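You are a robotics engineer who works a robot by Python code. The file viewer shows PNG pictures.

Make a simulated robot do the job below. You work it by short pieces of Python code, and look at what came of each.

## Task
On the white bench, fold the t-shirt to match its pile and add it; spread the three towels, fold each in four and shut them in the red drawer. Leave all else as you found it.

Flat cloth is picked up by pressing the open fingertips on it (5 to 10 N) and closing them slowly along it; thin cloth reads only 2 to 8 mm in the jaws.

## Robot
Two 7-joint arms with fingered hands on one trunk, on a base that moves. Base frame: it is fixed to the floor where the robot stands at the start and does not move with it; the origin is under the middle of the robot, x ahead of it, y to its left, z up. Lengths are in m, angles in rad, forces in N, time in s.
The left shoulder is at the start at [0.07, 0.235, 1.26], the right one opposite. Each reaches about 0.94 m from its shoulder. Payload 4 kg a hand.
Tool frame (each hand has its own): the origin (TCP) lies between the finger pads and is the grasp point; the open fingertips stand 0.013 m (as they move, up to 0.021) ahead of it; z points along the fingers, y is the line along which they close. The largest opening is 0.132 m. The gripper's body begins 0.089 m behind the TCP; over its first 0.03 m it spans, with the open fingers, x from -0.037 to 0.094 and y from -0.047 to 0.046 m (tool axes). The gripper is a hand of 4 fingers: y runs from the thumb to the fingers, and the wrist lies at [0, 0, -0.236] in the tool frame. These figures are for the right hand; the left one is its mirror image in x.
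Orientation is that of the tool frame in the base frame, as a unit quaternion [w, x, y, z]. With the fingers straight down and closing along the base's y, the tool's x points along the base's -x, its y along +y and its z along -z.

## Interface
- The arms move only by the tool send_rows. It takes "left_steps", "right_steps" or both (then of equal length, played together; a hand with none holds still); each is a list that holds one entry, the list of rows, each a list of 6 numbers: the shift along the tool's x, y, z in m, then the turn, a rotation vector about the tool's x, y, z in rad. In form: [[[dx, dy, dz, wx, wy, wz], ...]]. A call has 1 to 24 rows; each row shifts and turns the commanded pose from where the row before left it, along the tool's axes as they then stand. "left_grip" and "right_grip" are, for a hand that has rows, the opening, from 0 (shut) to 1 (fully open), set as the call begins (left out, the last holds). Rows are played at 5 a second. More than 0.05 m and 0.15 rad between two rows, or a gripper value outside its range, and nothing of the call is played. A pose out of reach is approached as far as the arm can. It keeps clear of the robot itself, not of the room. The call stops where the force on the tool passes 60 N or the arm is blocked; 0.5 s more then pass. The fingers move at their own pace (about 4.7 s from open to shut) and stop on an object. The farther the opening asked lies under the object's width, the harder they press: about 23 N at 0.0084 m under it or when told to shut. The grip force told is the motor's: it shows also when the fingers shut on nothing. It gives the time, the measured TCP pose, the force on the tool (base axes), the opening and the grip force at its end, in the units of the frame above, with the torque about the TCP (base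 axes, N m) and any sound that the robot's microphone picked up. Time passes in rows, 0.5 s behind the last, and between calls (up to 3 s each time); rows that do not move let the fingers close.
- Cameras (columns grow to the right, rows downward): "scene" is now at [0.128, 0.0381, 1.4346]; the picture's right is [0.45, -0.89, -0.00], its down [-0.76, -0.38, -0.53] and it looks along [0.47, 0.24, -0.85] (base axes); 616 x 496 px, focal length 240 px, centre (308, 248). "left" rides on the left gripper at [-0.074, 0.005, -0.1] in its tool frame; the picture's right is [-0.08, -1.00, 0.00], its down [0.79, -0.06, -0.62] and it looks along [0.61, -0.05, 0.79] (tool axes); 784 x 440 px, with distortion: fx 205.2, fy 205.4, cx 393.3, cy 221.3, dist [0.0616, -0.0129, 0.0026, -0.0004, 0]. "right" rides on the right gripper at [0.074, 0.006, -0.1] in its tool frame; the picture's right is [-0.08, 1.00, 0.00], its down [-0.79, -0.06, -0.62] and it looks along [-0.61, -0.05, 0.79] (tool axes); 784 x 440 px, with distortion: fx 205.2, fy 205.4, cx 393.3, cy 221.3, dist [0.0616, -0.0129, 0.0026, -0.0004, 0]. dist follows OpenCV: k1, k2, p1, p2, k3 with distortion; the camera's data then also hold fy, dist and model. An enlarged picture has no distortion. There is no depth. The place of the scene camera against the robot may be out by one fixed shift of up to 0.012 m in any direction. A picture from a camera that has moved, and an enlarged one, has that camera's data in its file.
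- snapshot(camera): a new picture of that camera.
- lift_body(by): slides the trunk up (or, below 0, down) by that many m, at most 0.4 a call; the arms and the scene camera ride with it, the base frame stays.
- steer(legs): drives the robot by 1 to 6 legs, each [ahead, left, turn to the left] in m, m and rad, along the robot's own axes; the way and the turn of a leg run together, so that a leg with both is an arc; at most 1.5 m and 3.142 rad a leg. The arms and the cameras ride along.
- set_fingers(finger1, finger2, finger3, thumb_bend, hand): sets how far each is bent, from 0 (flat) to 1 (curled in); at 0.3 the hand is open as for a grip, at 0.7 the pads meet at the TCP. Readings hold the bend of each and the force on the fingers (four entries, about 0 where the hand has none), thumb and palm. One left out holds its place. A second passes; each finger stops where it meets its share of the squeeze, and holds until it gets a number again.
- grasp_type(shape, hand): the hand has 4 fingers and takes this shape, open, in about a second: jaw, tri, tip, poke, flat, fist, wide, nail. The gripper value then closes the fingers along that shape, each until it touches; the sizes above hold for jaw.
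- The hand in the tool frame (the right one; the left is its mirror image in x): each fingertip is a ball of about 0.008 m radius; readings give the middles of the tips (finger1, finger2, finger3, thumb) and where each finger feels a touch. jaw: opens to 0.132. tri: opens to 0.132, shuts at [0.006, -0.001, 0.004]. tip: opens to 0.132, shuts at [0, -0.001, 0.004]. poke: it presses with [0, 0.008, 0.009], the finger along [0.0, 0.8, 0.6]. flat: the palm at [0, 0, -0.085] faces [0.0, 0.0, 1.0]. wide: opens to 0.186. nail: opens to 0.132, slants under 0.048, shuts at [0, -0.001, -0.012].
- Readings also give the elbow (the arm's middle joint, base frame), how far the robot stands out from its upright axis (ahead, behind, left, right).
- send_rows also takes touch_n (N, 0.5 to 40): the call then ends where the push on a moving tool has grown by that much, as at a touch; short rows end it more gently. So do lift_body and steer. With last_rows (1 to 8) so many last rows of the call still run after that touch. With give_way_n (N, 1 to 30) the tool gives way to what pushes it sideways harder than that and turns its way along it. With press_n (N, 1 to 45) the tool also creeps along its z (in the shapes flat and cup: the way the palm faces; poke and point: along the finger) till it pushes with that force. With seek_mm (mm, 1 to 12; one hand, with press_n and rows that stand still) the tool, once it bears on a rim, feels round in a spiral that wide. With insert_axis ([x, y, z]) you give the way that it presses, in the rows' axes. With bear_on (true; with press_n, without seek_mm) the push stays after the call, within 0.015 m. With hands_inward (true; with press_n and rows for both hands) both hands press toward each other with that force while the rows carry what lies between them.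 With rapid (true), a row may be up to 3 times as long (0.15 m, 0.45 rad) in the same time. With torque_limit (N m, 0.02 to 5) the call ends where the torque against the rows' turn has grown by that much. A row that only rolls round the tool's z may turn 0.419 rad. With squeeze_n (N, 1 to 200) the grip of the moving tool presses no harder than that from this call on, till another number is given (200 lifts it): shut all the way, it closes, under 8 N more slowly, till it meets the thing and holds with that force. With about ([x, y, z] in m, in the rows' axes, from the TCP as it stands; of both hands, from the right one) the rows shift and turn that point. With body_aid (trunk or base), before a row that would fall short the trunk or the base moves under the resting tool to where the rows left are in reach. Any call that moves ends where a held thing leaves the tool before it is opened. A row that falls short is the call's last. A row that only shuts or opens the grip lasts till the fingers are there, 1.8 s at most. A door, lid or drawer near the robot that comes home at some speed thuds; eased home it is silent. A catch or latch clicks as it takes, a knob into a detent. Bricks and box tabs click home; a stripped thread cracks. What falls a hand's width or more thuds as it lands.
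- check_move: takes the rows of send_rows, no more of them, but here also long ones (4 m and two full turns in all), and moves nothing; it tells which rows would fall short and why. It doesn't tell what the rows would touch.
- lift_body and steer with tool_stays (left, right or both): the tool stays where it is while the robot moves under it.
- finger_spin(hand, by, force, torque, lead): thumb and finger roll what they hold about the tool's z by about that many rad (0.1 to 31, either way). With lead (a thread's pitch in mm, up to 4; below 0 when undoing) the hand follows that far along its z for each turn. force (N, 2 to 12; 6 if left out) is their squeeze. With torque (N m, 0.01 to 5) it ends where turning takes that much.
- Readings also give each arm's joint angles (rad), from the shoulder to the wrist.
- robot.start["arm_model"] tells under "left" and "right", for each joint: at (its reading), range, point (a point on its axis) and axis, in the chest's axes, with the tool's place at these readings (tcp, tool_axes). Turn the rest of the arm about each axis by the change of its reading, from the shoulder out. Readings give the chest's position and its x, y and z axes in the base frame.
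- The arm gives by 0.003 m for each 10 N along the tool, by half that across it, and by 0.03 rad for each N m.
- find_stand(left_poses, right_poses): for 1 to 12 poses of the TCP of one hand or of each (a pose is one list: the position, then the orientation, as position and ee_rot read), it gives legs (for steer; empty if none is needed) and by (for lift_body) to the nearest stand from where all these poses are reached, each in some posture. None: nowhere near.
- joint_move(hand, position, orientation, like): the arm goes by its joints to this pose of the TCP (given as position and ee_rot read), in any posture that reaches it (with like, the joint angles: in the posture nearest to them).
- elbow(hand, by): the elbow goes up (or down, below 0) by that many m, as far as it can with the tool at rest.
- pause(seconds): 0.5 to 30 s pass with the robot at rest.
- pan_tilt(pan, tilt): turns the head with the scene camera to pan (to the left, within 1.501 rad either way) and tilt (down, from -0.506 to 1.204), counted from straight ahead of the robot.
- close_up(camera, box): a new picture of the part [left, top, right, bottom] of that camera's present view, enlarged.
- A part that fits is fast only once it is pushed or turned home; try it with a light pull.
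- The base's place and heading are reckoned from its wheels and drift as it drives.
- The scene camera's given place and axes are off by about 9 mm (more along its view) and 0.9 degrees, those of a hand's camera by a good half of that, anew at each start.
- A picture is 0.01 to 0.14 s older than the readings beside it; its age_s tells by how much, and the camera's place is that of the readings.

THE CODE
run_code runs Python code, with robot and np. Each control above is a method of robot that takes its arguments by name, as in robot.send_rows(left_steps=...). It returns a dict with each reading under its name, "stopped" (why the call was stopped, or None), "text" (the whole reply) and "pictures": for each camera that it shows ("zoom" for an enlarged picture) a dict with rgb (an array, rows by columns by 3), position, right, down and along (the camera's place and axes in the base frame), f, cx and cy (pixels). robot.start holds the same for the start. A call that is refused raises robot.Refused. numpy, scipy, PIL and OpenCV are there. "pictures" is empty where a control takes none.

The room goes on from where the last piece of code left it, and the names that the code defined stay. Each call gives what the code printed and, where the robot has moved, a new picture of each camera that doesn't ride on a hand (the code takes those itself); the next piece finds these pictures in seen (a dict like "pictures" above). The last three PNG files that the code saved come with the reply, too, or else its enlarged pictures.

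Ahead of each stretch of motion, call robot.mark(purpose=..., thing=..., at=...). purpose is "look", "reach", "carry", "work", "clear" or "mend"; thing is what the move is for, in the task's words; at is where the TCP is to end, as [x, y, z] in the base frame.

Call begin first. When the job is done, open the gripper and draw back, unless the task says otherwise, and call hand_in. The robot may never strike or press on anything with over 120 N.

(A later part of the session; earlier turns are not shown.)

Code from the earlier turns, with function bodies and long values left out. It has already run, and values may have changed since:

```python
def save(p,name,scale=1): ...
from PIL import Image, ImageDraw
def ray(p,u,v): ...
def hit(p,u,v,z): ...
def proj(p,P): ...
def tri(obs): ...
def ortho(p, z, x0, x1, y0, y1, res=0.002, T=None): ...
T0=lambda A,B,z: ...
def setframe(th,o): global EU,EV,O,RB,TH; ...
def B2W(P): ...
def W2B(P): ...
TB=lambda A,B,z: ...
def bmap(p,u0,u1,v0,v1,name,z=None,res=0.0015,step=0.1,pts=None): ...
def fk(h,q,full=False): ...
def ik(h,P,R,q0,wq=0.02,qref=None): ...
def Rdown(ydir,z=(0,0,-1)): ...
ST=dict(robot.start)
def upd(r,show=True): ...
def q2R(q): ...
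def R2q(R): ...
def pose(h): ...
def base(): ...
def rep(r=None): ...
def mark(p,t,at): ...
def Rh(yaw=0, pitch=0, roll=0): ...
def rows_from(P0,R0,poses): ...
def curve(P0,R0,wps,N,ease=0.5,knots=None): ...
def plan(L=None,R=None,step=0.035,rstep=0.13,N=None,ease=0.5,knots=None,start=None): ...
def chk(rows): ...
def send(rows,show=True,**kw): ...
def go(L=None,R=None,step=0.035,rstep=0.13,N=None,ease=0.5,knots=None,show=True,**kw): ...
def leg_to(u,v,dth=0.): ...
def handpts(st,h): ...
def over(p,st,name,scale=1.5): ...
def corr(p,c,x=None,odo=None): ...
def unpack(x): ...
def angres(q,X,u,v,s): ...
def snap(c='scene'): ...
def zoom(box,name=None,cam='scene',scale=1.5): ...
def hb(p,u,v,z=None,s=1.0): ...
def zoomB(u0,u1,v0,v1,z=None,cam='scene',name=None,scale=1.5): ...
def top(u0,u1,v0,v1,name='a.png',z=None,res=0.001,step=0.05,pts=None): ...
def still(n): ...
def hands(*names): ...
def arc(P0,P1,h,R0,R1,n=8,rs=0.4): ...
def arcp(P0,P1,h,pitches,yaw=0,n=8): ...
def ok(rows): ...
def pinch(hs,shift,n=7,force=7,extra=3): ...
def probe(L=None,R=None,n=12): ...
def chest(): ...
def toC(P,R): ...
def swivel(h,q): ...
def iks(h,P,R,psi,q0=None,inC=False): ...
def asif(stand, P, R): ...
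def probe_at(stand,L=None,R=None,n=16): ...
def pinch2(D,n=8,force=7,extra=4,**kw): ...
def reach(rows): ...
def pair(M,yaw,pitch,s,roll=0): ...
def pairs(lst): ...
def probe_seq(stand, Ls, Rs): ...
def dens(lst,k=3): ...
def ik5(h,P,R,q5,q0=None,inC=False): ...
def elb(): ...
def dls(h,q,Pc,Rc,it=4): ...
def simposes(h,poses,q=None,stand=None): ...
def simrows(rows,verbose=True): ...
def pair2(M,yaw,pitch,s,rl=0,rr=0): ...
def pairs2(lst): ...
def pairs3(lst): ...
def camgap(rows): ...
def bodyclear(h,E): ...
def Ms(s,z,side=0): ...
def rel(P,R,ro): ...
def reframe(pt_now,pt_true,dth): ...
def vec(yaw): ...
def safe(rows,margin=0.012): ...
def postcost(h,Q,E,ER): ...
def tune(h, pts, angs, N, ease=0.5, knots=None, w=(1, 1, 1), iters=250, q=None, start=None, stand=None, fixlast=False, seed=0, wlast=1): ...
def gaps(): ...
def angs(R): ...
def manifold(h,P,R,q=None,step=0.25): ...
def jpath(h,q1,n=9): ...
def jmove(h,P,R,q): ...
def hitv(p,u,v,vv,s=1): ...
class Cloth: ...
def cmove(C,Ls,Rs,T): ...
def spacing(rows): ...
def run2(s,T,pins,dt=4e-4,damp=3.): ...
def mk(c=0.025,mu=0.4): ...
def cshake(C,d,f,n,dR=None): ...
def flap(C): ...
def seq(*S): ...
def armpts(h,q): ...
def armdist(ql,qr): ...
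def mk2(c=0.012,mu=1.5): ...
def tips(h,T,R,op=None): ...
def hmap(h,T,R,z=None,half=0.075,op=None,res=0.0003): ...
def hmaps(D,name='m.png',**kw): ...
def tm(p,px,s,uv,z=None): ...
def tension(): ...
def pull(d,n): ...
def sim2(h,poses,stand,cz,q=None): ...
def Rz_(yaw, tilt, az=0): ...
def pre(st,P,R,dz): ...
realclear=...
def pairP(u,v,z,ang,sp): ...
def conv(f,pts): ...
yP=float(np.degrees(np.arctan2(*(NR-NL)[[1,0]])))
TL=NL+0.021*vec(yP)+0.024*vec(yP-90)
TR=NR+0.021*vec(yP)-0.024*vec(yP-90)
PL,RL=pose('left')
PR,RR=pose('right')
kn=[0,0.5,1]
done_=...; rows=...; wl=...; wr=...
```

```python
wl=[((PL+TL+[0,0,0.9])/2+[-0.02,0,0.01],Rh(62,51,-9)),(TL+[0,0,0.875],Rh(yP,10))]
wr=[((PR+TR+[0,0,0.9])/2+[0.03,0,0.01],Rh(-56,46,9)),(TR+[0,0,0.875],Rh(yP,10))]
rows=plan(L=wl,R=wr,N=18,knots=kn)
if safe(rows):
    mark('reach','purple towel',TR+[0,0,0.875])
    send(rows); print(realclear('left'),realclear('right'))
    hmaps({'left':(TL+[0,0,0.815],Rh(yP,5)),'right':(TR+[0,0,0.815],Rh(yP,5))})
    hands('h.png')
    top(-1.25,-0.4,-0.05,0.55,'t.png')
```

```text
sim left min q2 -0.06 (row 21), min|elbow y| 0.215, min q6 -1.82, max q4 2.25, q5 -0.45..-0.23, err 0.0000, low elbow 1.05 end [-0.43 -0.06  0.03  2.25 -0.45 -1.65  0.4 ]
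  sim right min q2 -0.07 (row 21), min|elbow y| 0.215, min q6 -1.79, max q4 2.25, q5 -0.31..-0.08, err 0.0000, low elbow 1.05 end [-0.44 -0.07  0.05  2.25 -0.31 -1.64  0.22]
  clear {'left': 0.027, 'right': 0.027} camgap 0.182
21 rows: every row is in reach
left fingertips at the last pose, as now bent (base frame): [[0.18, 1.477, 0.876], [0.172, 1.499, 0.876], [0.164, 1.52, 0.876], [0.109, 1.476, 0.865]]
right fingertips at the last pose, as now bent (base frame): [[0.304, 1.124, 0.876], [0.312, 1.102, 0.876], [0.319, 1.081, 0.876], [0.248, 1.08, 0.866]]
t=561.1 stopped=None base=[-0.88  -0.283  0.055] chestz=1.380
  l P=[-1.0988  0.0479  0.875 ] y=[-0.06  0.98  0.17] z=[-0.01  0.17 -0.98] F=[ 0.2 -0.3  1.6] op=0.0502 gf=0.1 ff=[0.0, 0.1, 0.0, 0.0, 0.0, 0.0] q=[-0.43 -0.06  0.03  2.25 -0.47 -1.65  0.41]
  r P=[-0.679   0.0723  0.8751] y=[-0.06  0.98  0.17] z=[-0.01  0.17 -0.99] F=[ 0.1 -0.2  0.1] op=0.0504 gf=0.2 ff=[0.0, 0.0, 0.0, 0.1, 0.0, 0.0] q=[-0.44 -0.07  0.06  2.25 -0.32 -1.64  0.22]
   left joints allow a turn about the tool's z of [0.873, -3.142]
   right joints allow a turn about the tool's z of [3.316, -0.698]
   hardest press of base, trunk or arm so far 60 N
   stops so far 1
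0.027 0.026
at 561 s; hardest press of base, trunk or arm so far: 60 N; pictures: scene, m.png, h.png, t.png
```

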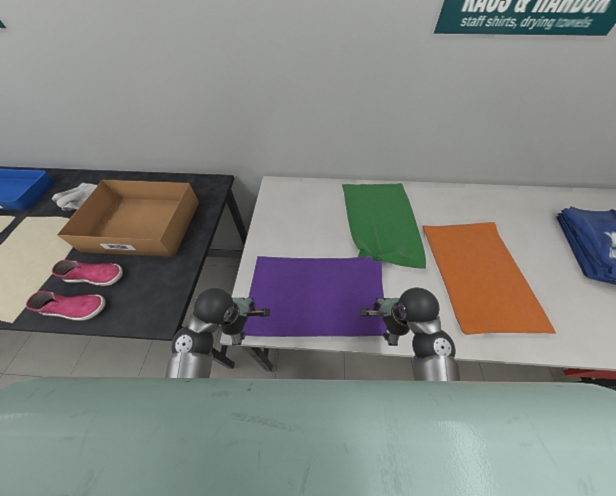

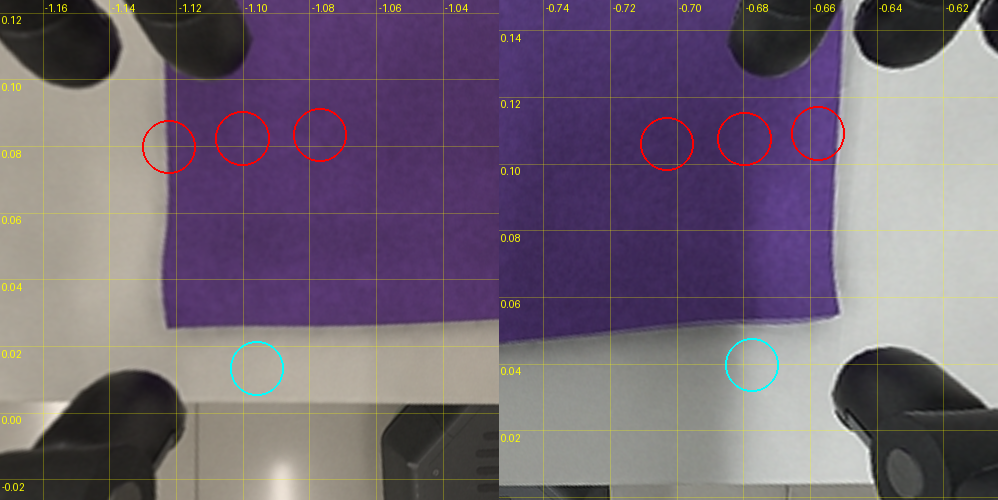

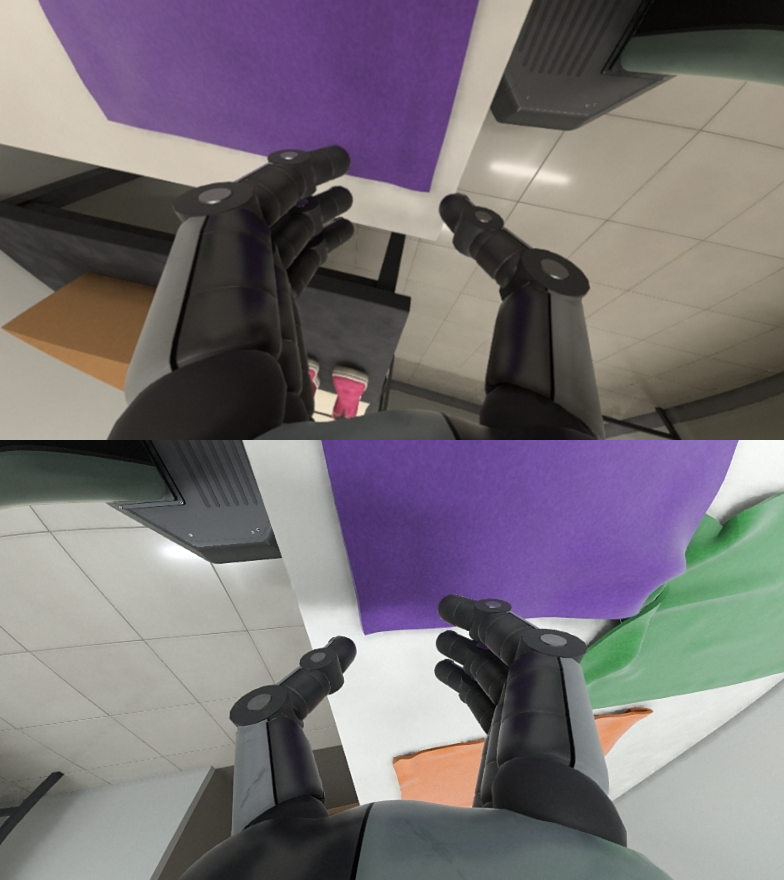

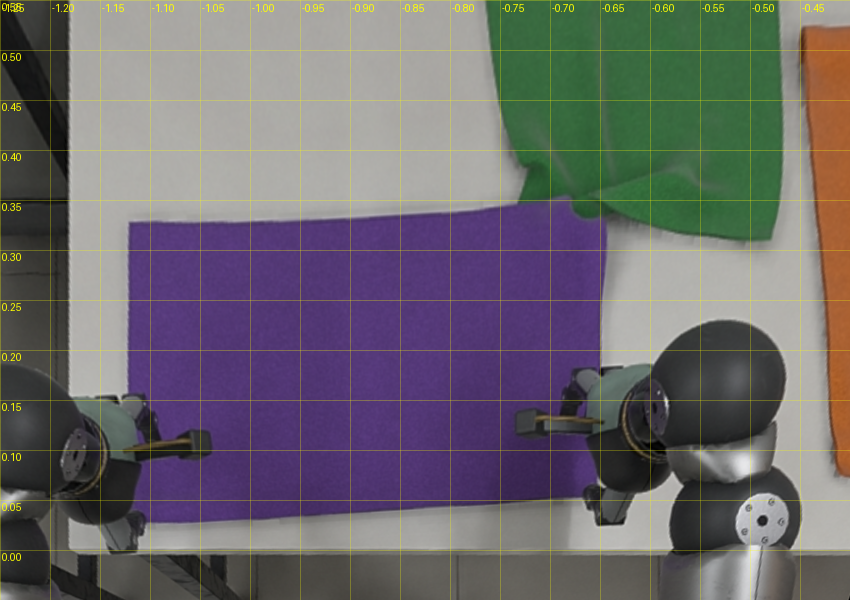

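```python
rows=plan(L=[(TL+[0,0,0.822],Rh(yP,5))],R=[(TR+[0,0,0.822],Rh(yP,5))],N=5)
send(rows,show=False)
send({h:still(4) for h in('left','right')},press_n=6,show=False)
print(pose('left')[0],pose('right')[0],ST['left_force'],ST['right_force'])
r=pinch2({'left':0.021*vec(yP),'right':0.021*vec(yP)},n=7,force=6,extra=6)
def grips(name='h.png',box=[270,110,520,300]):
    a=zoom(box,cam='left'); b=zoom(box,cam='right')
    Image.fromarray(np.hstack([np.asarray(a['rgb']),np.asarray(b['rgb'])])).save(name)
grips(); top(-1.25,-0.4,-0.05,0.55,'t.png')
```

```text
[-1.0985  0.0487  0.819 ] [-0.6784  0.0754  0.8173] [-0.2, -0.3, 1.7] [-0.7, -1.2, 5.9]
t=566.8 stopped=None base=[-0.88  -0.283  0.055] chestz=1.380
  l P=[-1.0997  0.0706  0.8173] y=[-0.06  0.99  0.09] z=[-0.01  0.09 -1.  ] F=[ 0.1 -0.2  4.9] op=0.0000 gf=23.3 ff=[0.0, 0.0, 0.0, 0.0, 0.0, 0.1] q=[-0.31 -0.02  0.01  2.01 -0.44 -1.61  0.44]
  r P=[-0.6803  0.0973  0.8175] y=[-0.06  0.99  0.09] z=[-0.    0.09 -1.  ] F=[0.1 0.3 4.6] op=0.0000 gf=23.0 ff=[0.1, 0.1, 0.0, 0.0, 0.0, 0.0] q=[-0.32 -0.02  0.03  2.01 -0.3  -1.6   0.25]
   left_mean force [-0.26, -0.12, 5.75]
   right_mean force [0.94, 0.09, 6.16]
   left joints allow a turn about the tool's z of [1.92, -3.665]
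   right joints allow a turn about the tool's z of [3.84, -2.094]
   hardest press of base, trunk or arm so far 60 N
   stops so far 1
left gap f2-thumb 0.0197 [-0.003   0.0106 -0.0058 -0.0089]
right gap f2-thumb 0.0205 [-0.0049  0.0068 -0.0058 -0.0136]
at 567 s; hardest press of base, trunk or arm so far: 60 N; pictures: scene, h.png, t.png
```

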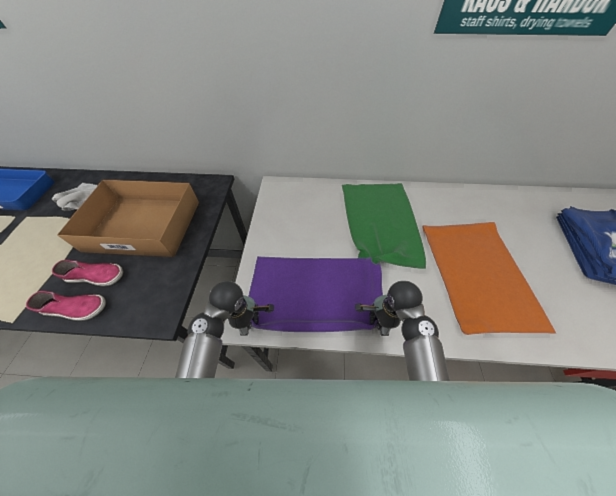

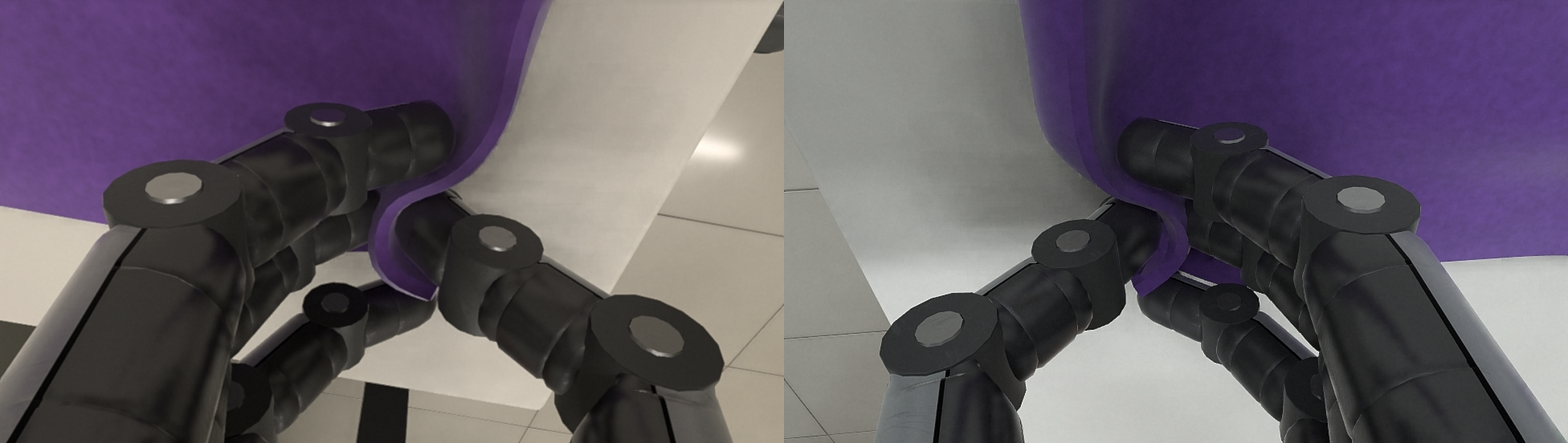

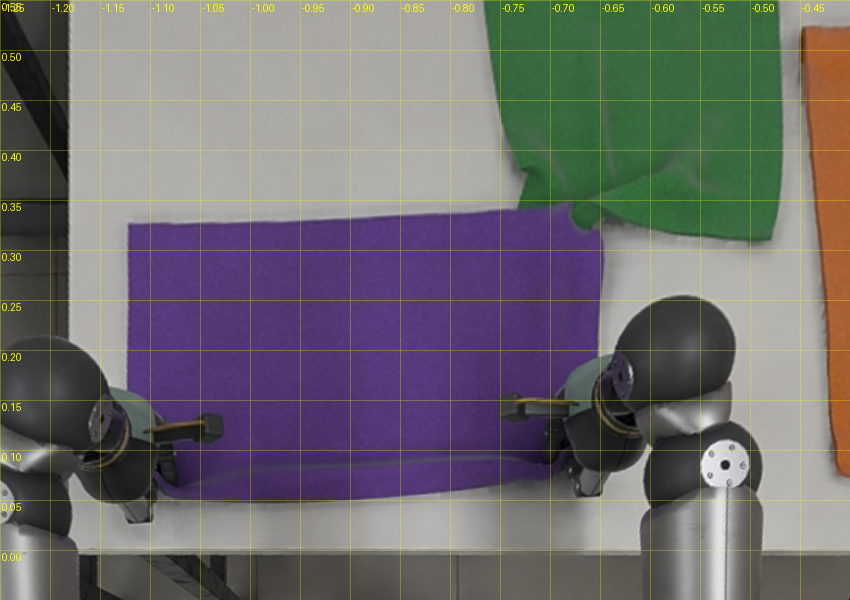

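```python
PL,RL=pose('left');PR,RR=pose('right')
EL=np.array([-1.098,0.280,0.833]); ER_=np.array([-0.677,0.297,0.848])
pits=[5,10,4,-10,-22]
rows=plan(L=arcp(PL,EL,0.07,pits,2.5),R=arcp(PR,ER_,0.065,pits,2.5),N=15,ease=0.3,knots=np.linspace(0,1,9))
print(spacing(rows))
if safe(rows):
    mark('work','purple towel',ER_)
    send(rows); print(tension())
    grips(); top(-1.25,-0.4,-0.05,0.55,'t.png')
```

```text
[0.42  0.42  0.42  0.42  0.42  0.421 0.421 0.421 0.421 0.421 0.421 0.421 0.422 0.422 0.422]
  sim left min q2 -0.13 (row 8), min|elbow y| 0.193, min q6 -1.96, max q4 2.10, q5 -0.46..-0.28, err 0.0000, low elbow 1.03 end [ 0.72 -0.05  0.04  0.68 -0.28 -1.8   0.3 ]
  sim right min q2 -0.08 (row 7), min|elbow y| 0.210, min q6 -1.98, max q4 2.10, q5 -0.30..-0.20, err 0.0000, low elbow 1.03 end [ 0.66 -0.01  0.07  0.83 -0.2  -1.88  0.17]
  clear {'left': 0.015, 'right': 0.025} camgap 0.260
15 rows: every row is in reach
left fingertips at the last pose, as now bent (base frame): [[0.368, 1.527, 0.831], [0.371, 1.553, 0.823], [0.351, 1.57, 0.833], [0.355, 1.547, 0.833]]
right fingertips at the last pose, as now bent (base frame): [[0.482, 1.17, 0.845], [0.5, 1.152, 0.837], [0.497, 1.126, 0.846], [0.482, 1.146, 0.847]]
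t=570.4 stopped=None base=[-0.88  -0.283  0.055] chestz=1.380
  l P=[-1.0979  0.2806  0.8317] y=[-0.04  0.93 -0.38] z=[ 0.02 -0.38 -0.93] F=[ 1.7 -0.6  1.5] op=0.0000 gf=22.9 ff=[0.0, 0.1, 0.0, 0.0, 0.0, 0.1] q=[ 0.68 -0.06  0.04  0.75 -0.26 -1.83  0.28]
  r P=[-0.6765  0.2968  0.845 ] y=[-0.04  0.93 -0.38] z=[ 0.02 -0.38 -0.93] F=[-0.9 -0.3 -0.8] op=0.0000 gf=22.8 ff=[0.0, 0.0, 0.0, 0.0, 0.0, 0.1] q=[ 0.63 -0.01  0.06  0.88 -0.18 -1.9   0.15]
   left joints allow a turn about the tool's z of [3.84, -3.665]
   right joints allow a turn about the tool's z of [4.014, -4.014]
   hardest press of base, trunk or arm so far 60 N
   stops so far 1
(1.8, 0.4219)
at 570 s; hardest press of base, trunk or arm so far: 60 N; pictures: scene, h.png, t.png
```

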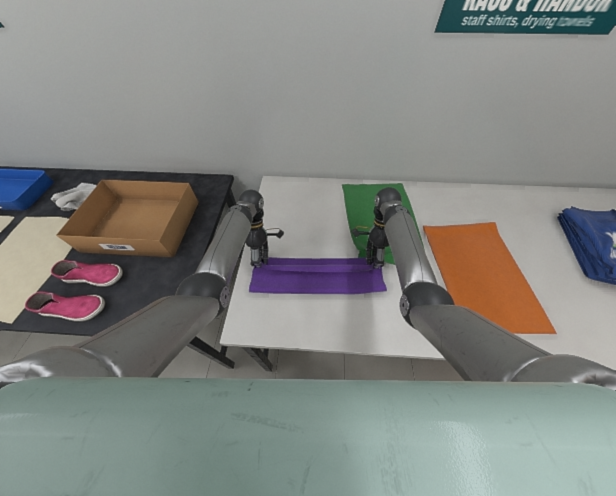

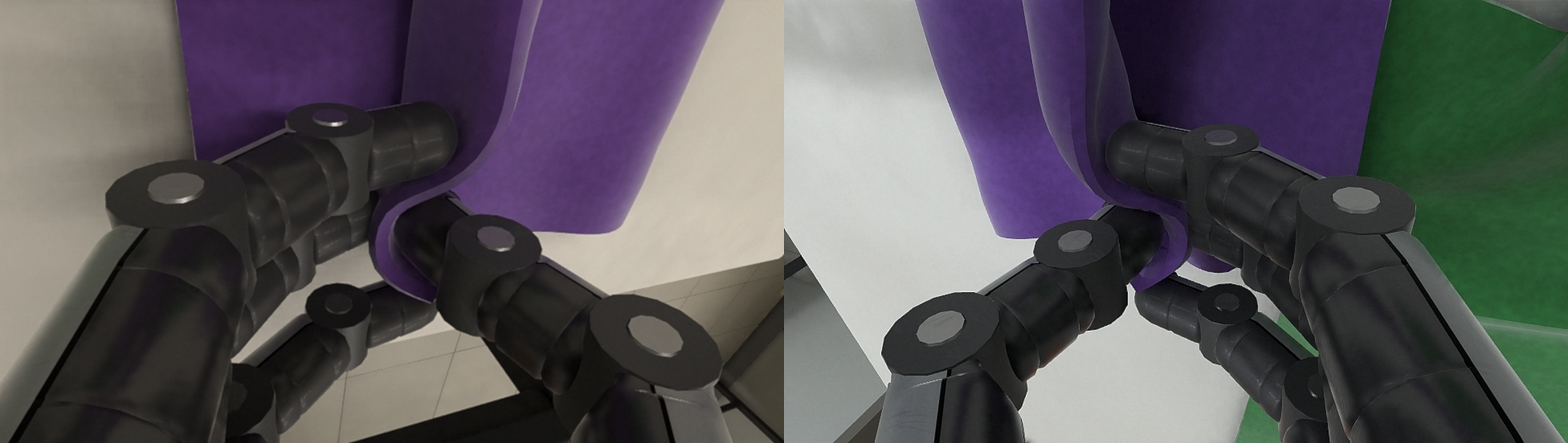

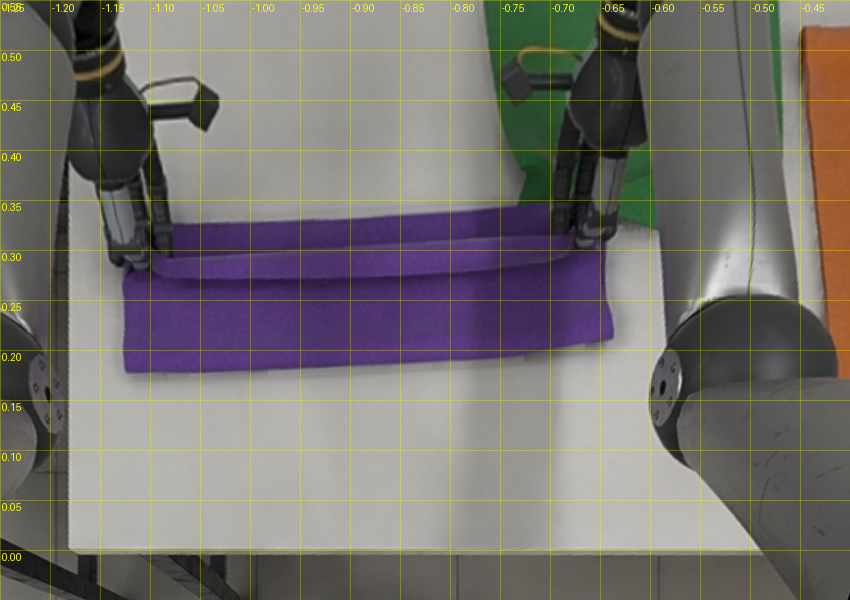

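```python
PL,RL=pose('left');PR,RR=pose('right')
Lw=[(PL+[0,0.020,0.002],Rh(2.5,-12)),(PL+[-0.002,0.068,0.007],Rh(2.5,6)),(PL+[-0.002,0.085,0.035],Rh(2.5,12)),(PL+[0,0.06,0.09],Rh(2.5,14))]
Rw=[(PR+[0,0.020,0.004],Rh(2.5,-12)),(PR+[0.002,0.068,0.009],Rh(2.5,6)),(PR+[0.002,0.085,0.035],Rh(2.5,12)),(PR+[0.02,0.06,0.09],Rh(2.5,14))]
rows=plan(L=Lw,R=Rw,N=15,knots=[0,0.35,0.62,0.8,1],ease=0.2)
if safe(rows):
    mark('clear','purple towel',Rw[-1][0])
    send(rows,left_grip=0.38,right_grip=0.38)
    hands(); top(-1.25,-0.4,-0.05,0.55,'t.png')
```

```text
sim left min q2 -0.06 (row 2), min|elbow y| 0.216, min q6 -1.81, max q4 1.49, q5 -0.32..-0.26, err 0.0000, low elbow 1.07 end [ 0.39 -0.03 -0.03  1.49 -0.32 -1.64  0.34]
  sim right min q2 -0.01 (row 3), min|elbow y| 0.234, min q6 -1.88, max q4 1.56, q5 -0.24..-0.18, err 0.0000, low elbow 1.07 end [ 0.38 -0.01  0.11  1.56 -0.24 -1.69  0.14]
  clear {'left': 0.03, 'right': 0.039} camgap 0.262
15 rows: every row is in reach
left fingertips at the last pose, as now bent (base frame): [[0.426, 1.544, 0.92], [0.432, 1.571, 0.919], [0.408, 1.587, 0.921], [0.413, 1.564, 0.918]]
right fingertips at the last pose, as now bent (base frame): [[0.545, 1.167, 0.932], [0.568, 1.15, 0.931], [0.561, 1.124, 0.931], [0.548, 1.144, 0.929]]
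t=574.4 stopped=None base=[-0.88  -0.283  0.055] chestz=1.380
  l P=[-1.0977  0.3387  0.9229] y=[-0.05  0.97  0.24] z=[-0.01  0.24 -0.97] F=[ 0.2 -0.4  1.3] op=0.0502 gf=0.2 ff=[0.0, 0.1, 0.0, 0.1, 0.0, 0.0] q=[ 0.38 -0.03 -0.04  1.51 -0.3  -1.65  0.33]
  r P=[-0.6562  0.3565  0.9354] y=[-0.04  0.97  0.24] z=[-0.01  0.24 -0.97] F=[ 0.5 -0.3  0.1] op=0.0497 gf=0.0 ff=[0.0, 0.0, 0.0, 0.1, 0.1, 0.0] q=[ 0.37 -0.02  0.12  1.57 -0.23 -1.7   0.13]
   left joints allow a turn about the tool's z of [4.363, -4.014]
   right joints allow a turn about the tool's z of [4.014, -4.014]
   hardest press of base, trunk or arm so far 60 N
   stops so far 1
at 574 s; hardest press of base, trunk or arm so far: 60 N; pictures: scene, h.png, t.png
```

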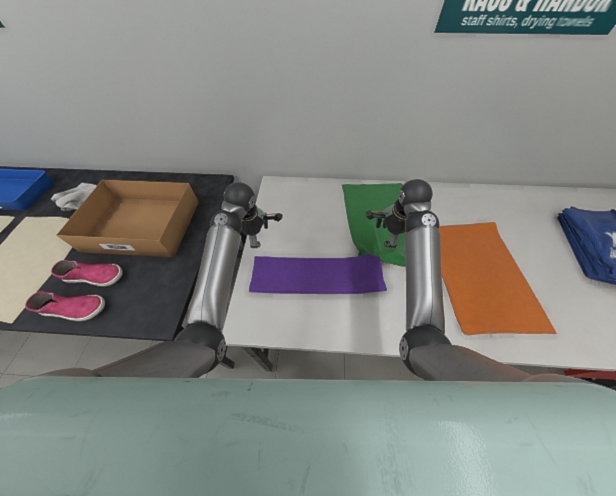

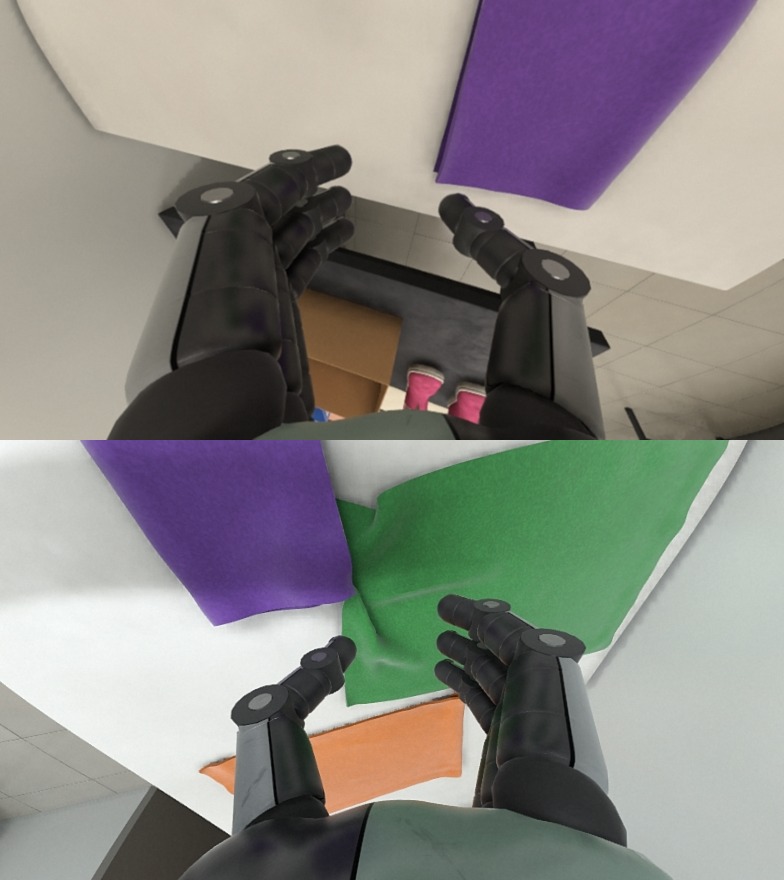

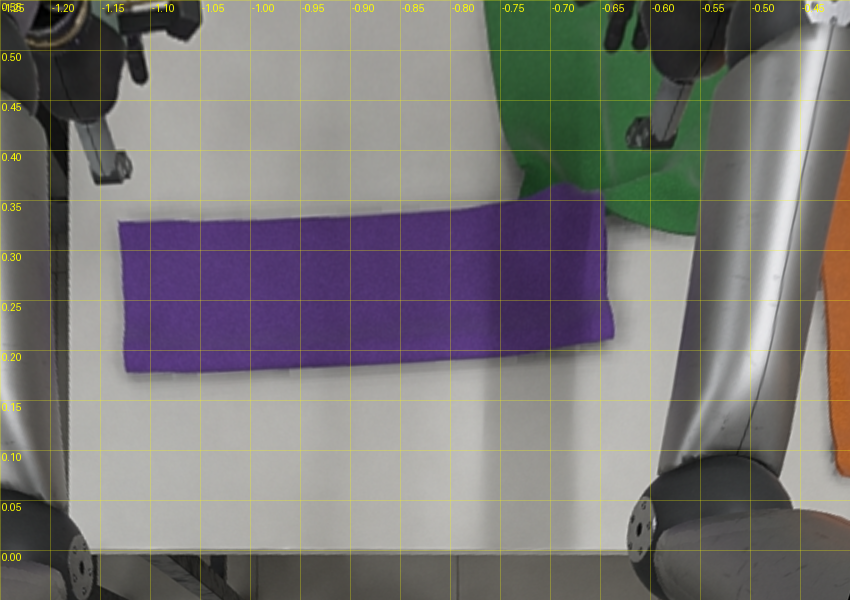

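```python
def arcq(P0,P1,h,angsl,n=8):
    out=[]; A=np.array(angsl,float)
    for i in range(1,n+1):
        a=np.pi*i/n; s=(1-np.cos(a))/2
        P=np.array(P0)+(np.array(P1)-P0)*s; P[2]+=h*np.sin(a)
        out.append((P,Rh(*[np.interp(i/n,np.linspace(0,1,len(A)),A[:,k]) for k in range(3)])))
    return out
T2=np.array([-1.127+0.021,0.257,0]); E2=np.array([-0.70,0.282,0.86])
for st in[(-0.56,-0.27,0),(-0.53,-0.26,0),(-0.60,-0.27,-0.1),(-0.64,-0.26,-0.25)]:
    cz=1.38
    P,R=asif(st,T2+[0,0,0.89],Rh(91,-3,-8))
    Q,E,ER=simposes('left',curve(*pose('left'),[(P,R)],14)); c0=bodyclear('left',E)
    ps=curve(T2+[0,0,0.89],Rh(91,-3,-8),[(T2+[0,0,0.817],Rh(91,-3))],5)
    Q,E,ER=sim2('left',ps,st,cz,Q[-1]); s_='appr %.3f pinch cl %.3f e %.3f '%(c0,bodyclear('left',E),ER.max())+str(Q[-1].round(2))
    P0=T2+[0.021,0,0.817]
    ps=curve(P0,Rh(91,-3),arcq(P0,E2,0.11,[(91,-3,0),(92,-8,-10),(93,-3,-18),(94,8,-14),(95,18,-8)]),20,0.3,np.linspace(0,1,9))
    Q,E,ER=sim2('left',ps,st,cz,Q[-1]); print(st,s_,' fold cl %.3f e %.3f q6 %.2f'%(bodyclear('left',E),ER.max(),Q[:,5].min()),Q[-1].round(2))
```

```text
(-0.56, -0.27, 0) appr 0.033 pinch cl 0.039 e 0.000 [ 0.48  0.27  0.57  0.99  0.18 -1.56  0.8 ]  fold cl 0.039 e 0.000 q6 -1.81 [ 0.42  0.15 -0.74  1.43  0.32 -1.78  1.96]
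(-0.53, -0.26, 0) appr 0.033 pinch cl 0.039 e 0.000 [ 0.5   0.32  0.61  0.93  0.16 -1.54  0.76]  fold cl 0.038 e 0.000 q6 -1.81 [ 0.37  0.21 -0.69  1.51  0.29 -1.78  1.95]
(-0.6, -0.27, -0.1) appr 0.033 pinch cl 0.039 e 0.000 [ 0.34  0.23  0.65  1.19  0.2  -1.63  0.81]  fold cl 0.039 e 0.000 q6 -1.84 [ 0.39  0.18 -0.71  1.47  0.27 -1.81  2.08]
(-0.64, -0.26, -0.25) appr 0.033 pinch cl 0.039 e 0.000 [ 0.19  0.17  0.81  1.41  0.23 -1.69  0.78]  fold cl 0.034 e 0.000 q6 -1.88 [ 0.3   0.23 -0.61  1.58  0.17 -1.86  2.25]
at 574 s; hardest press of base, trunk or arm so far: 60 N; pictures: none, as the robot has not moved
```

```python
mark('reach','purple towel',T2+[0,0,0.87])
r=upd(robot.steer(legs=[leg_to(-0.61,-0.265,0)],tool_stays='left'))
rows=plan(L=[(T2+[0,0,0.875],Rh(91,-3,-4))],N=13)
if not r['stopped'] and safe(rows):
    send(rows); print(realclear('left'))
    hmaps({'left':(T2+[0,0,0.815],Rh(91,-3))},half=0.1)
    hands(); top(-1.25,-0.4,-0.05,0.55,'t.png')
```

```text
t=580.5 stopped=None base=[-0.597 -0.269  0.   ] chestz=1.380
  l P=[-1.0843  0.3413  0.9221] y=[-0.04  0.97  0.25] z=[-0.01  0.25 -0.97] F=[ 0.8 -0.4  1.3] op=0.0502 gf=0.1 ff=[0.0, 0.0, 0.0, 0.0, 0.0, 0.0] q=[ 0.48  0.14  0.63  1.36 -0.45 -1.63 -0.15]
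  r P=[-0.3393  0.3611  0.9355] y=[0.01 0.97 0.24] z=[-0.    0.24 -0.97] F=[ 0.5 -0.3  0.1] op=0.0497 gf=0.0 ff=[0.0, 0.0, 0.0, 0.0, 0.0, 0.1] q=[ 0.37 -0.02  0.12  1.57 -0.23 -1.7   0.13]
   hardest press of base, trunk or arm so far 60 N
   stops so far 1
  sim left min q2 0.15 (row 1), min|elbow y| 0.304, min q6 -1.74, max q4 1.38, q5 -0.41..0.25, err 0.0000, low elbow 1.07 end [ 0.37  0.18  0.54  1.36  0.25 -1.74  0.78]
  clear {'left': 0.039} 
14 rows: every row is in reach
left fingertips at the last pose, as now bent (base frame): [[0.352, 1.59, 0.87], [0.33, 1.584, 0.868], [0.308, 1.576, 0.866], [0.35, 1.518, 0.873]]
t=583.8 stopped=None base=[-0.597 -0.269  0.   ] chestz=1.380
  l P=[-1.1063  0.2575  0.875 ] y=[-1.   -0.02 -0.06] z=[ 0.05  0.07 -1.  ] F=[ 0.5 -0.2  1.3] op=0.0502 gf=0.1 ff=[0.0, 0.1, 0.1, 0.0, 0.1, 0.1] q=[ 0.36  0.18  0.55  1.38  0.27 -1.74  0.76]
  r P=[-0.3396  0.3608  0.9359] y=[0.01 0.97 0.24] z=[-0.    0.24 -0.97] F=[ 0.5 -0.3  0.1] op=0.0497 gf=0.1 ff=[0.0, 0.1, 0.0, 0.0, 0.0, 0.1] q=[ 0.37 -0.02  0.12  1.57 -0.23 -1.7   0.13]
   left joints allow a turn about the tool's z of [5.061, -3.142]
   hardest press of base, trunk or arm so far 60 N
   stops so far 1
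0.039
at 584 s; hardest press of base, trunk or arm so far: 60 N; pictures: scene, m.png, h.png, t.png
```

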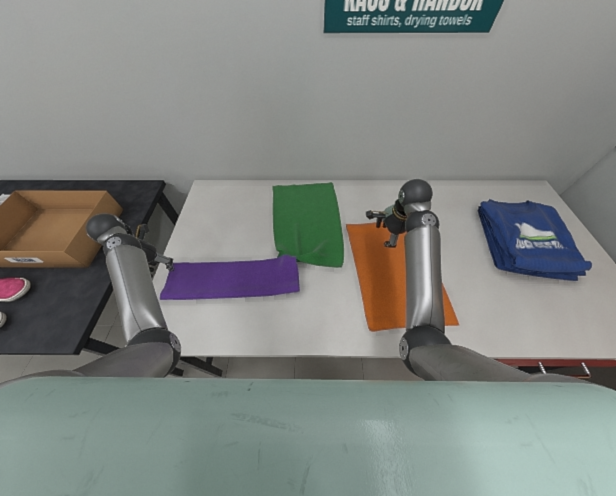

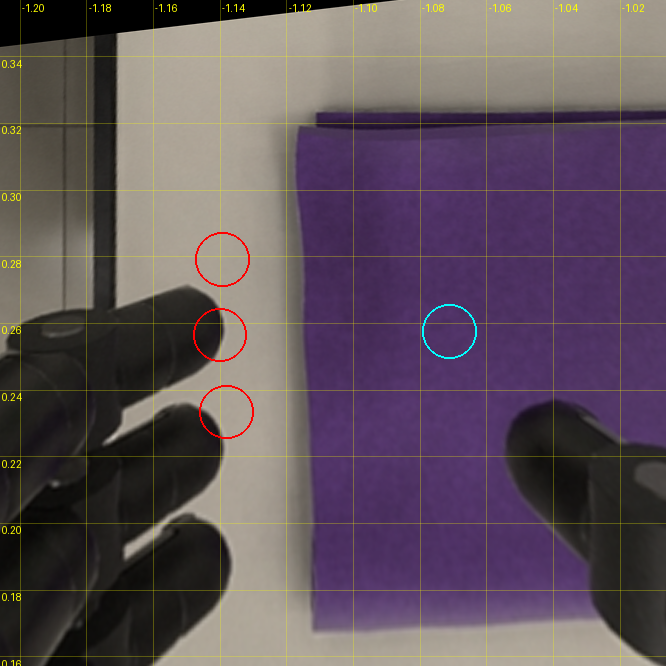

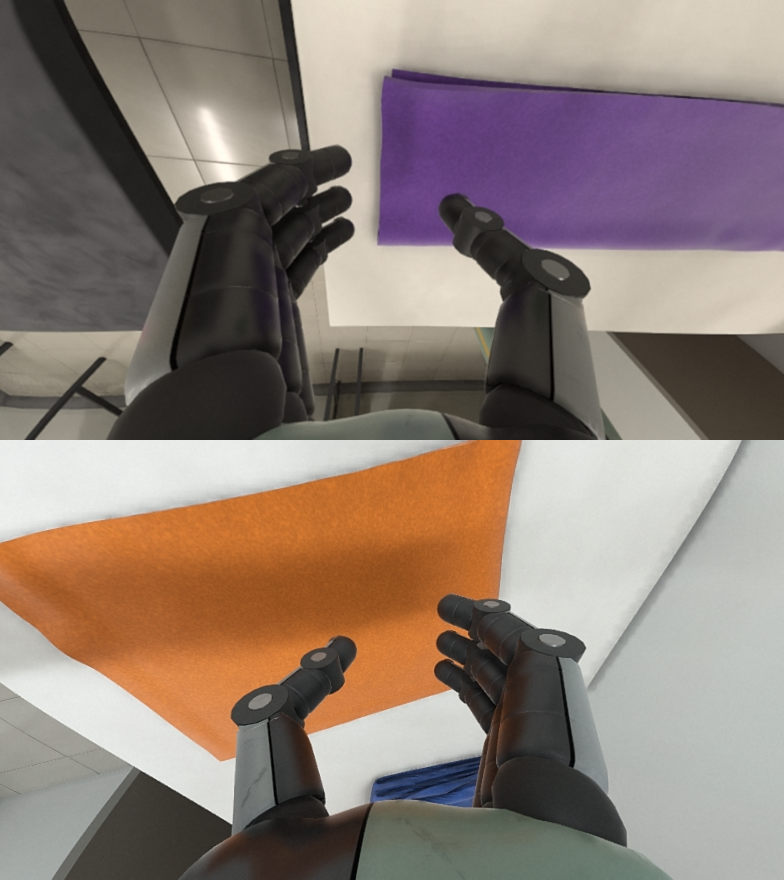

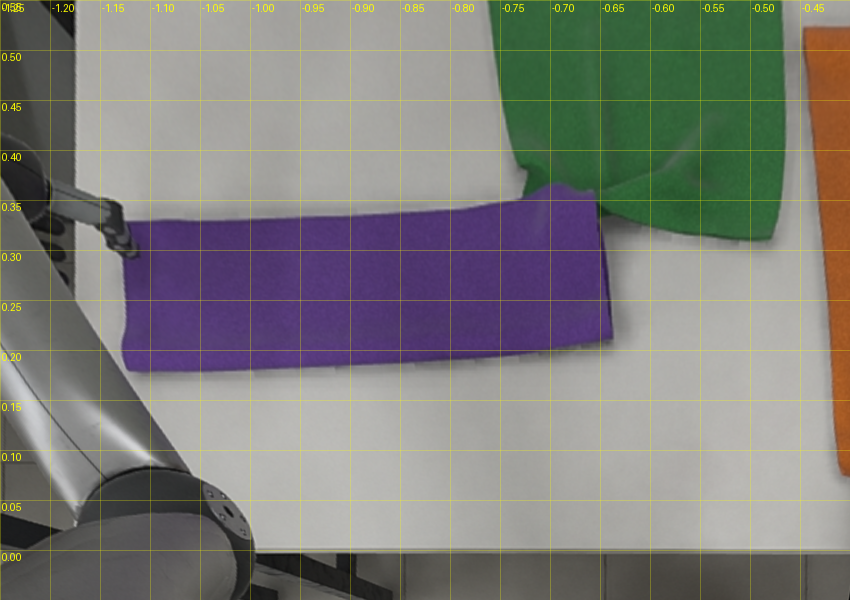

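```python
T2=np.array([-1.091,0.252,0])
rows=plan(L=[(T2+[0,0,0.826],Rh(91,-6))],N=4)
send(rows,show=False)
send({'left':still(4)},press_n=6,show=False)
print(pose('left')[0],ST['left_force'])
r=pinch2({'left':-0.021*vec(91)},n=7,force=6,extra=6)
zoom([270,60,560,300],name='h.png',cam='left'); top(-1.25,-0.4,-0.05,0.55,'t.png')
```

```text
[-1.0902  0.2509  0.8213] [-0.5, -0.2, 1.5]
t=589.2 stopped=None base=[-0.597 -0.269  0.   ] chestz=1.380
  l P=[-1.0683  0.2522  0.8192] y=[-0.99 -0.01 -0.1 ] z=[ 0.1   0.   -0.99] F=[0.9 0.4 5.2] op=0.0013 gf=23.0 ff=[0.0, 0.0, 0.1, 0.0, 0.0, 0.0] q=[ 0.36  0.14  0.51  1.24  0.28 -1.67  0.78]
  r P=[-0.3388  0.3609  0.9358] y=[0.01 0.97 0.24] z=[-0.    0.24 -0.97] F=[ 0.4 -0.2  0. ] op=0.0497 gf=0.0 ff=[0.0, 0.1, 0.0, 0.0, 0.0, 0.0] q=[ 0.38 -0.02  0.12  1.57 -0.23 -1.7   0.13]
   left_mean force [-0.42, 0.2, 6.35]
   right_mean force [-0.18, -0.54, 0.09]
   left joints allow a turn about the tool's z of [5.411, -4.538]
   hardest press of base, trunk or arm so far 60 N
   stops so far 1
left gap f2-thumb 0.0255 [-0.003   0.0091  0.0002 -0.0163]
at 589 s; hardest press of base, trunk or arm so far: 60 N; pictures: scene, h.png, t.png
```

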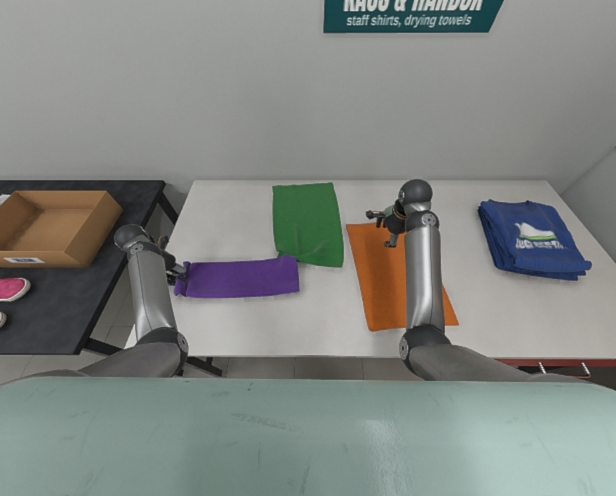

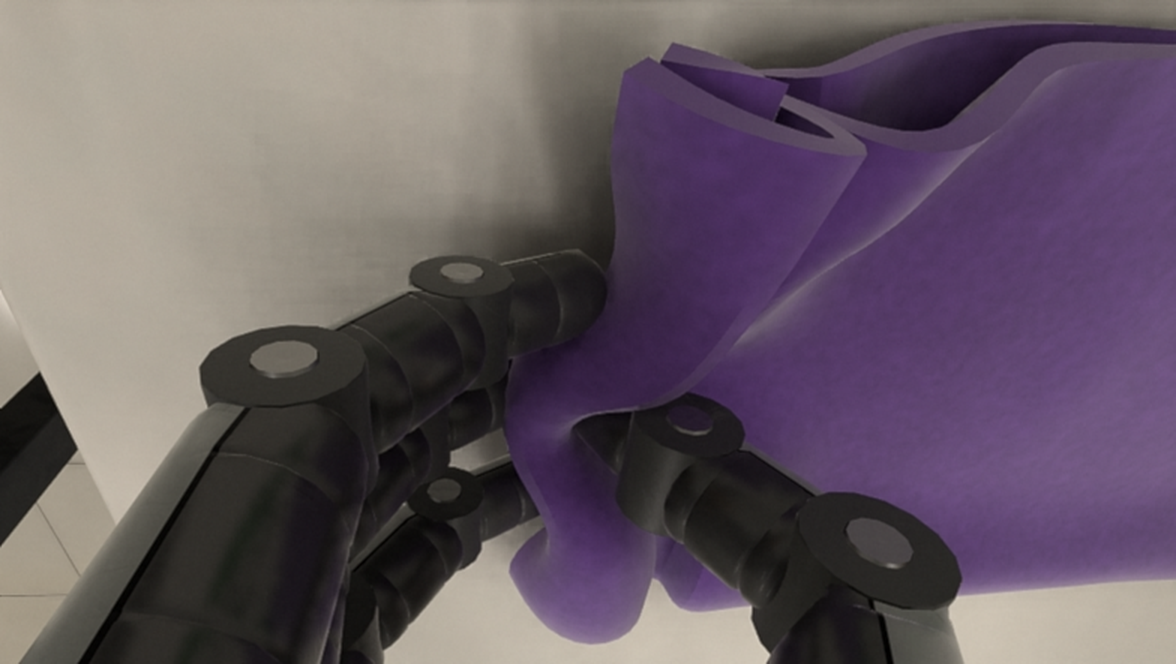

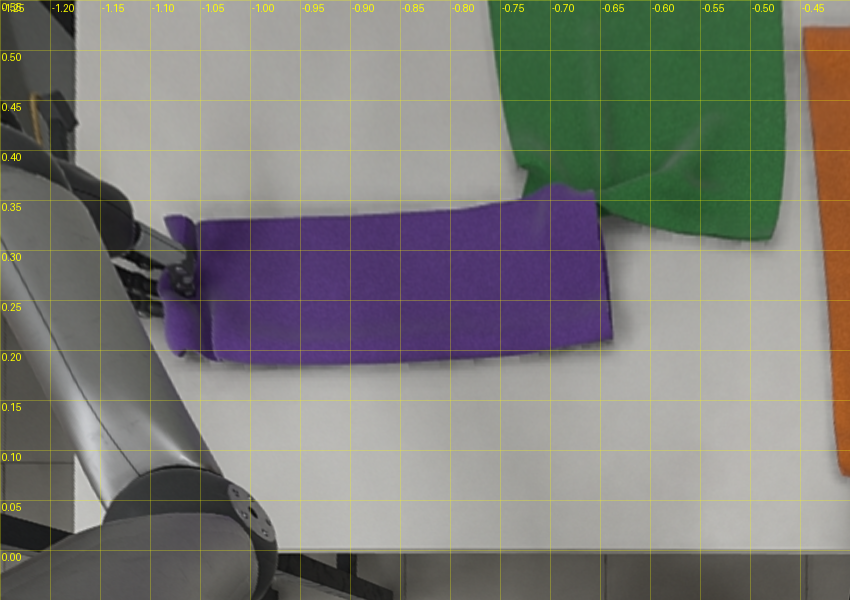

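```python
P0,R0_=pose('left'); E2=np.array([-0.698,0.276,0.855])
rows=plan(L=arcq(P0,E2,0.10,[(91,-6,0),(92,-8,-4),(93,0,-8),(94,14,-6),(95,26,-2)]),N=19,ease=0.3,knots=np.linspace(0,1,9))
if safe(rows):
    mark('work','purple towel',E2)
    send(rows); gaps(); print(realclear('left'))
    zoom([220,20,560,300],name='h.png',cam='left'); top(-1.25,-0.4,-0.05,0.55,'t.png')
```

```text
sim left min q2 0.03 (row 19), min|elbow y| 0.222, min q6 -1.94, max q4 1.82, q5 0.28..0.39, err 0.0000, low elbow 1.05 end [ 0.55  0.03 -0.88  1.2   0.34 -1.89  2.04]
  clear {'left': 0.032} 
19 rows: every row is in reach
left fingertips at the last pose, as now bent (base frame): [[0.492, 1.173, 0.848], [0.467, 1.176, 0.85], [0.448, 1.159, 0.849], [0.475, 1.154, 0.842]]
t=593.7 stopped=None base=[-0.597 -0.269  0.   ] chestz=1.380
  l P=[-0.6979  0.2762  0.8529] y=[-0.89 -0.08  0.44] z=[-0.44 -0.01 -0.9 ] F=[ 0.4 -0.6  2. ] op=0.0006 gf=22.6 ff=[0.1, 0.0, 0.1, 0.1, 0.0, 0.0] q=[ 0.55  0.04 -0.9   1.2   0.37 -1.89  2.03]
  r P=[-0.3385  0.3607  0.9357] y=[0.02 0.97 0.24] z=[-0.    0.24 -0.97] F=[ 0.5 -0.1  0. ] op=0.0497 gf=0.1 ff=[0.1, 0.1, 0.1, 0.1, 0.0, 0.0] q=[ 0.37 -0.02  0.12  1.57 -0.23 -1.7   0.13]
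   left joints allow a turn about the tool's z of [6.283, -1.745]
   hardest press of base, trunk or arm so far 60 N
   stops so far 1
left gap 0.0238 [-0.0029  0.0101  0.001  -0.0127]
right gap 0.0676 [ 0.0322  0.0329  0.033  -0.0347]
0.034
at 594 s; hardest press of base, trunk or arm so far: 60 N; pictures: scene, h.png, t.png
```

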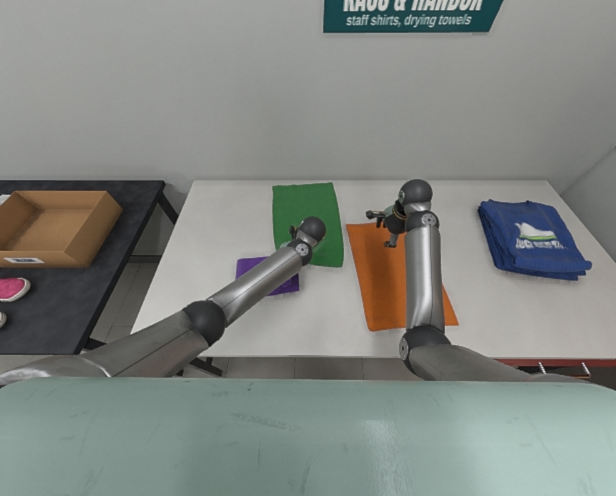

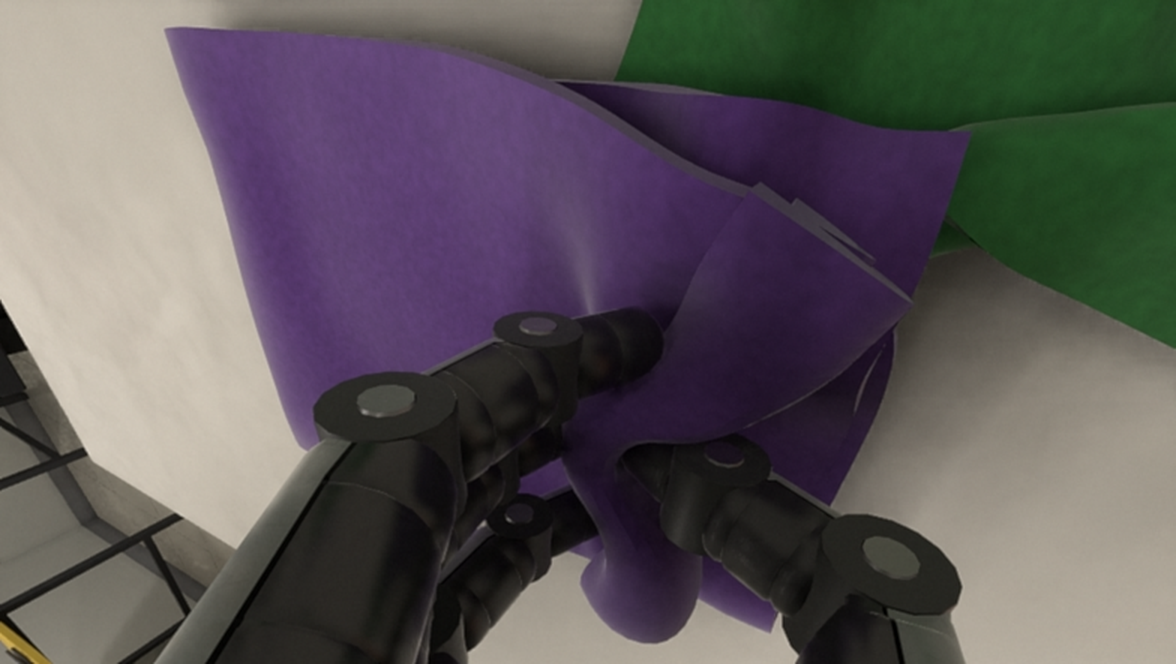

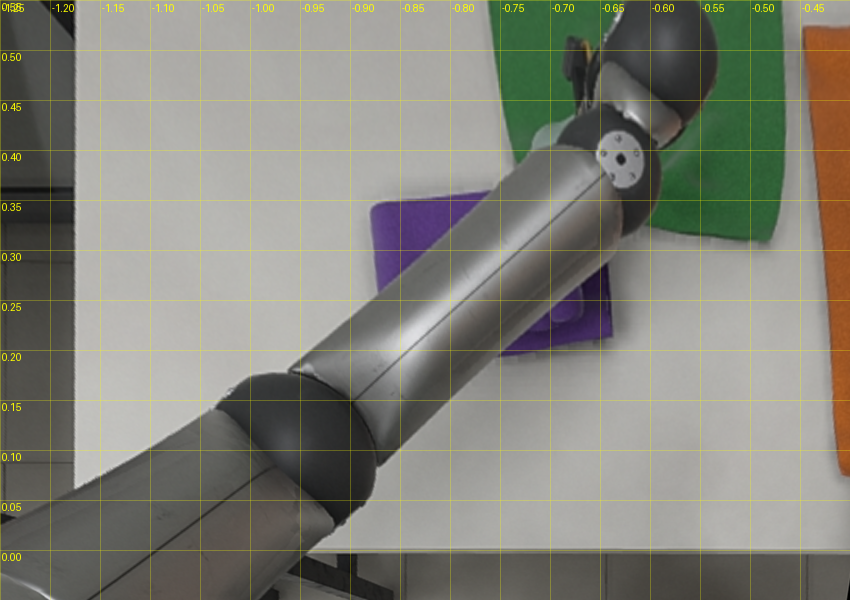

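```python
PL,RL=pose('left')
Lw=[(PL+[0.018,0.002,0.002],Rh(95,12,-2)),(PL+[0.075,0.007,0.002],Rh(95,-8,-4)),(PL+[0.09,0.008,0.03],Rh(95,-12,-8)),(PL+[0.03,0.0,0.08],Rh(93,-8,-14)),(np.array([-0.775,0.25,0.92]),Rh(92,0,-14))]
rows=plan(L=Lw,N=20,knots=[0,0.27,0.5,0.63,0.8,1],ease=0.2)
if safe(rows):
    mark('clear','purple towel',Lw[-1][0])
    send(rows,left_grip=0.38); print(realclear('left'))
    zoom([200,20,620,330],name='h.png',cam='left'); top(-1.05,-0.35,-0.05,0.85,'t.png')
```

```text
sim left min q2 -0.20 (row 12), min|elbow y| 0.154, min q6 -1.87, max q4 1.91, q5 0.33..0.38, err 0.0000, low elbow 1.04 end [ 0.09  0.12 -0.3   1.91  0.33 -1.75  1.6 ]
  clear {'left': -0.011} 
20 rows: left hand would fall short: row 10, 11, 12 (row 10: the arm would meet the robot's body; short by 0.01 m and 0.07 rad; another posture of the arm reaches the last pose; with body_aid the robot looks for a place from which the rows are in reach)
left fingertips at the last pose, as now bent (base frame): [[0.447, 1.237, 0.921], [0.423, 1.244, 0.912], [0.404, 1.227, 0.91], [0.429, 1.22, 0.918]]
at 594 s; hardest press of base, trunk or arm so far: 60 N; pictures: scene
```

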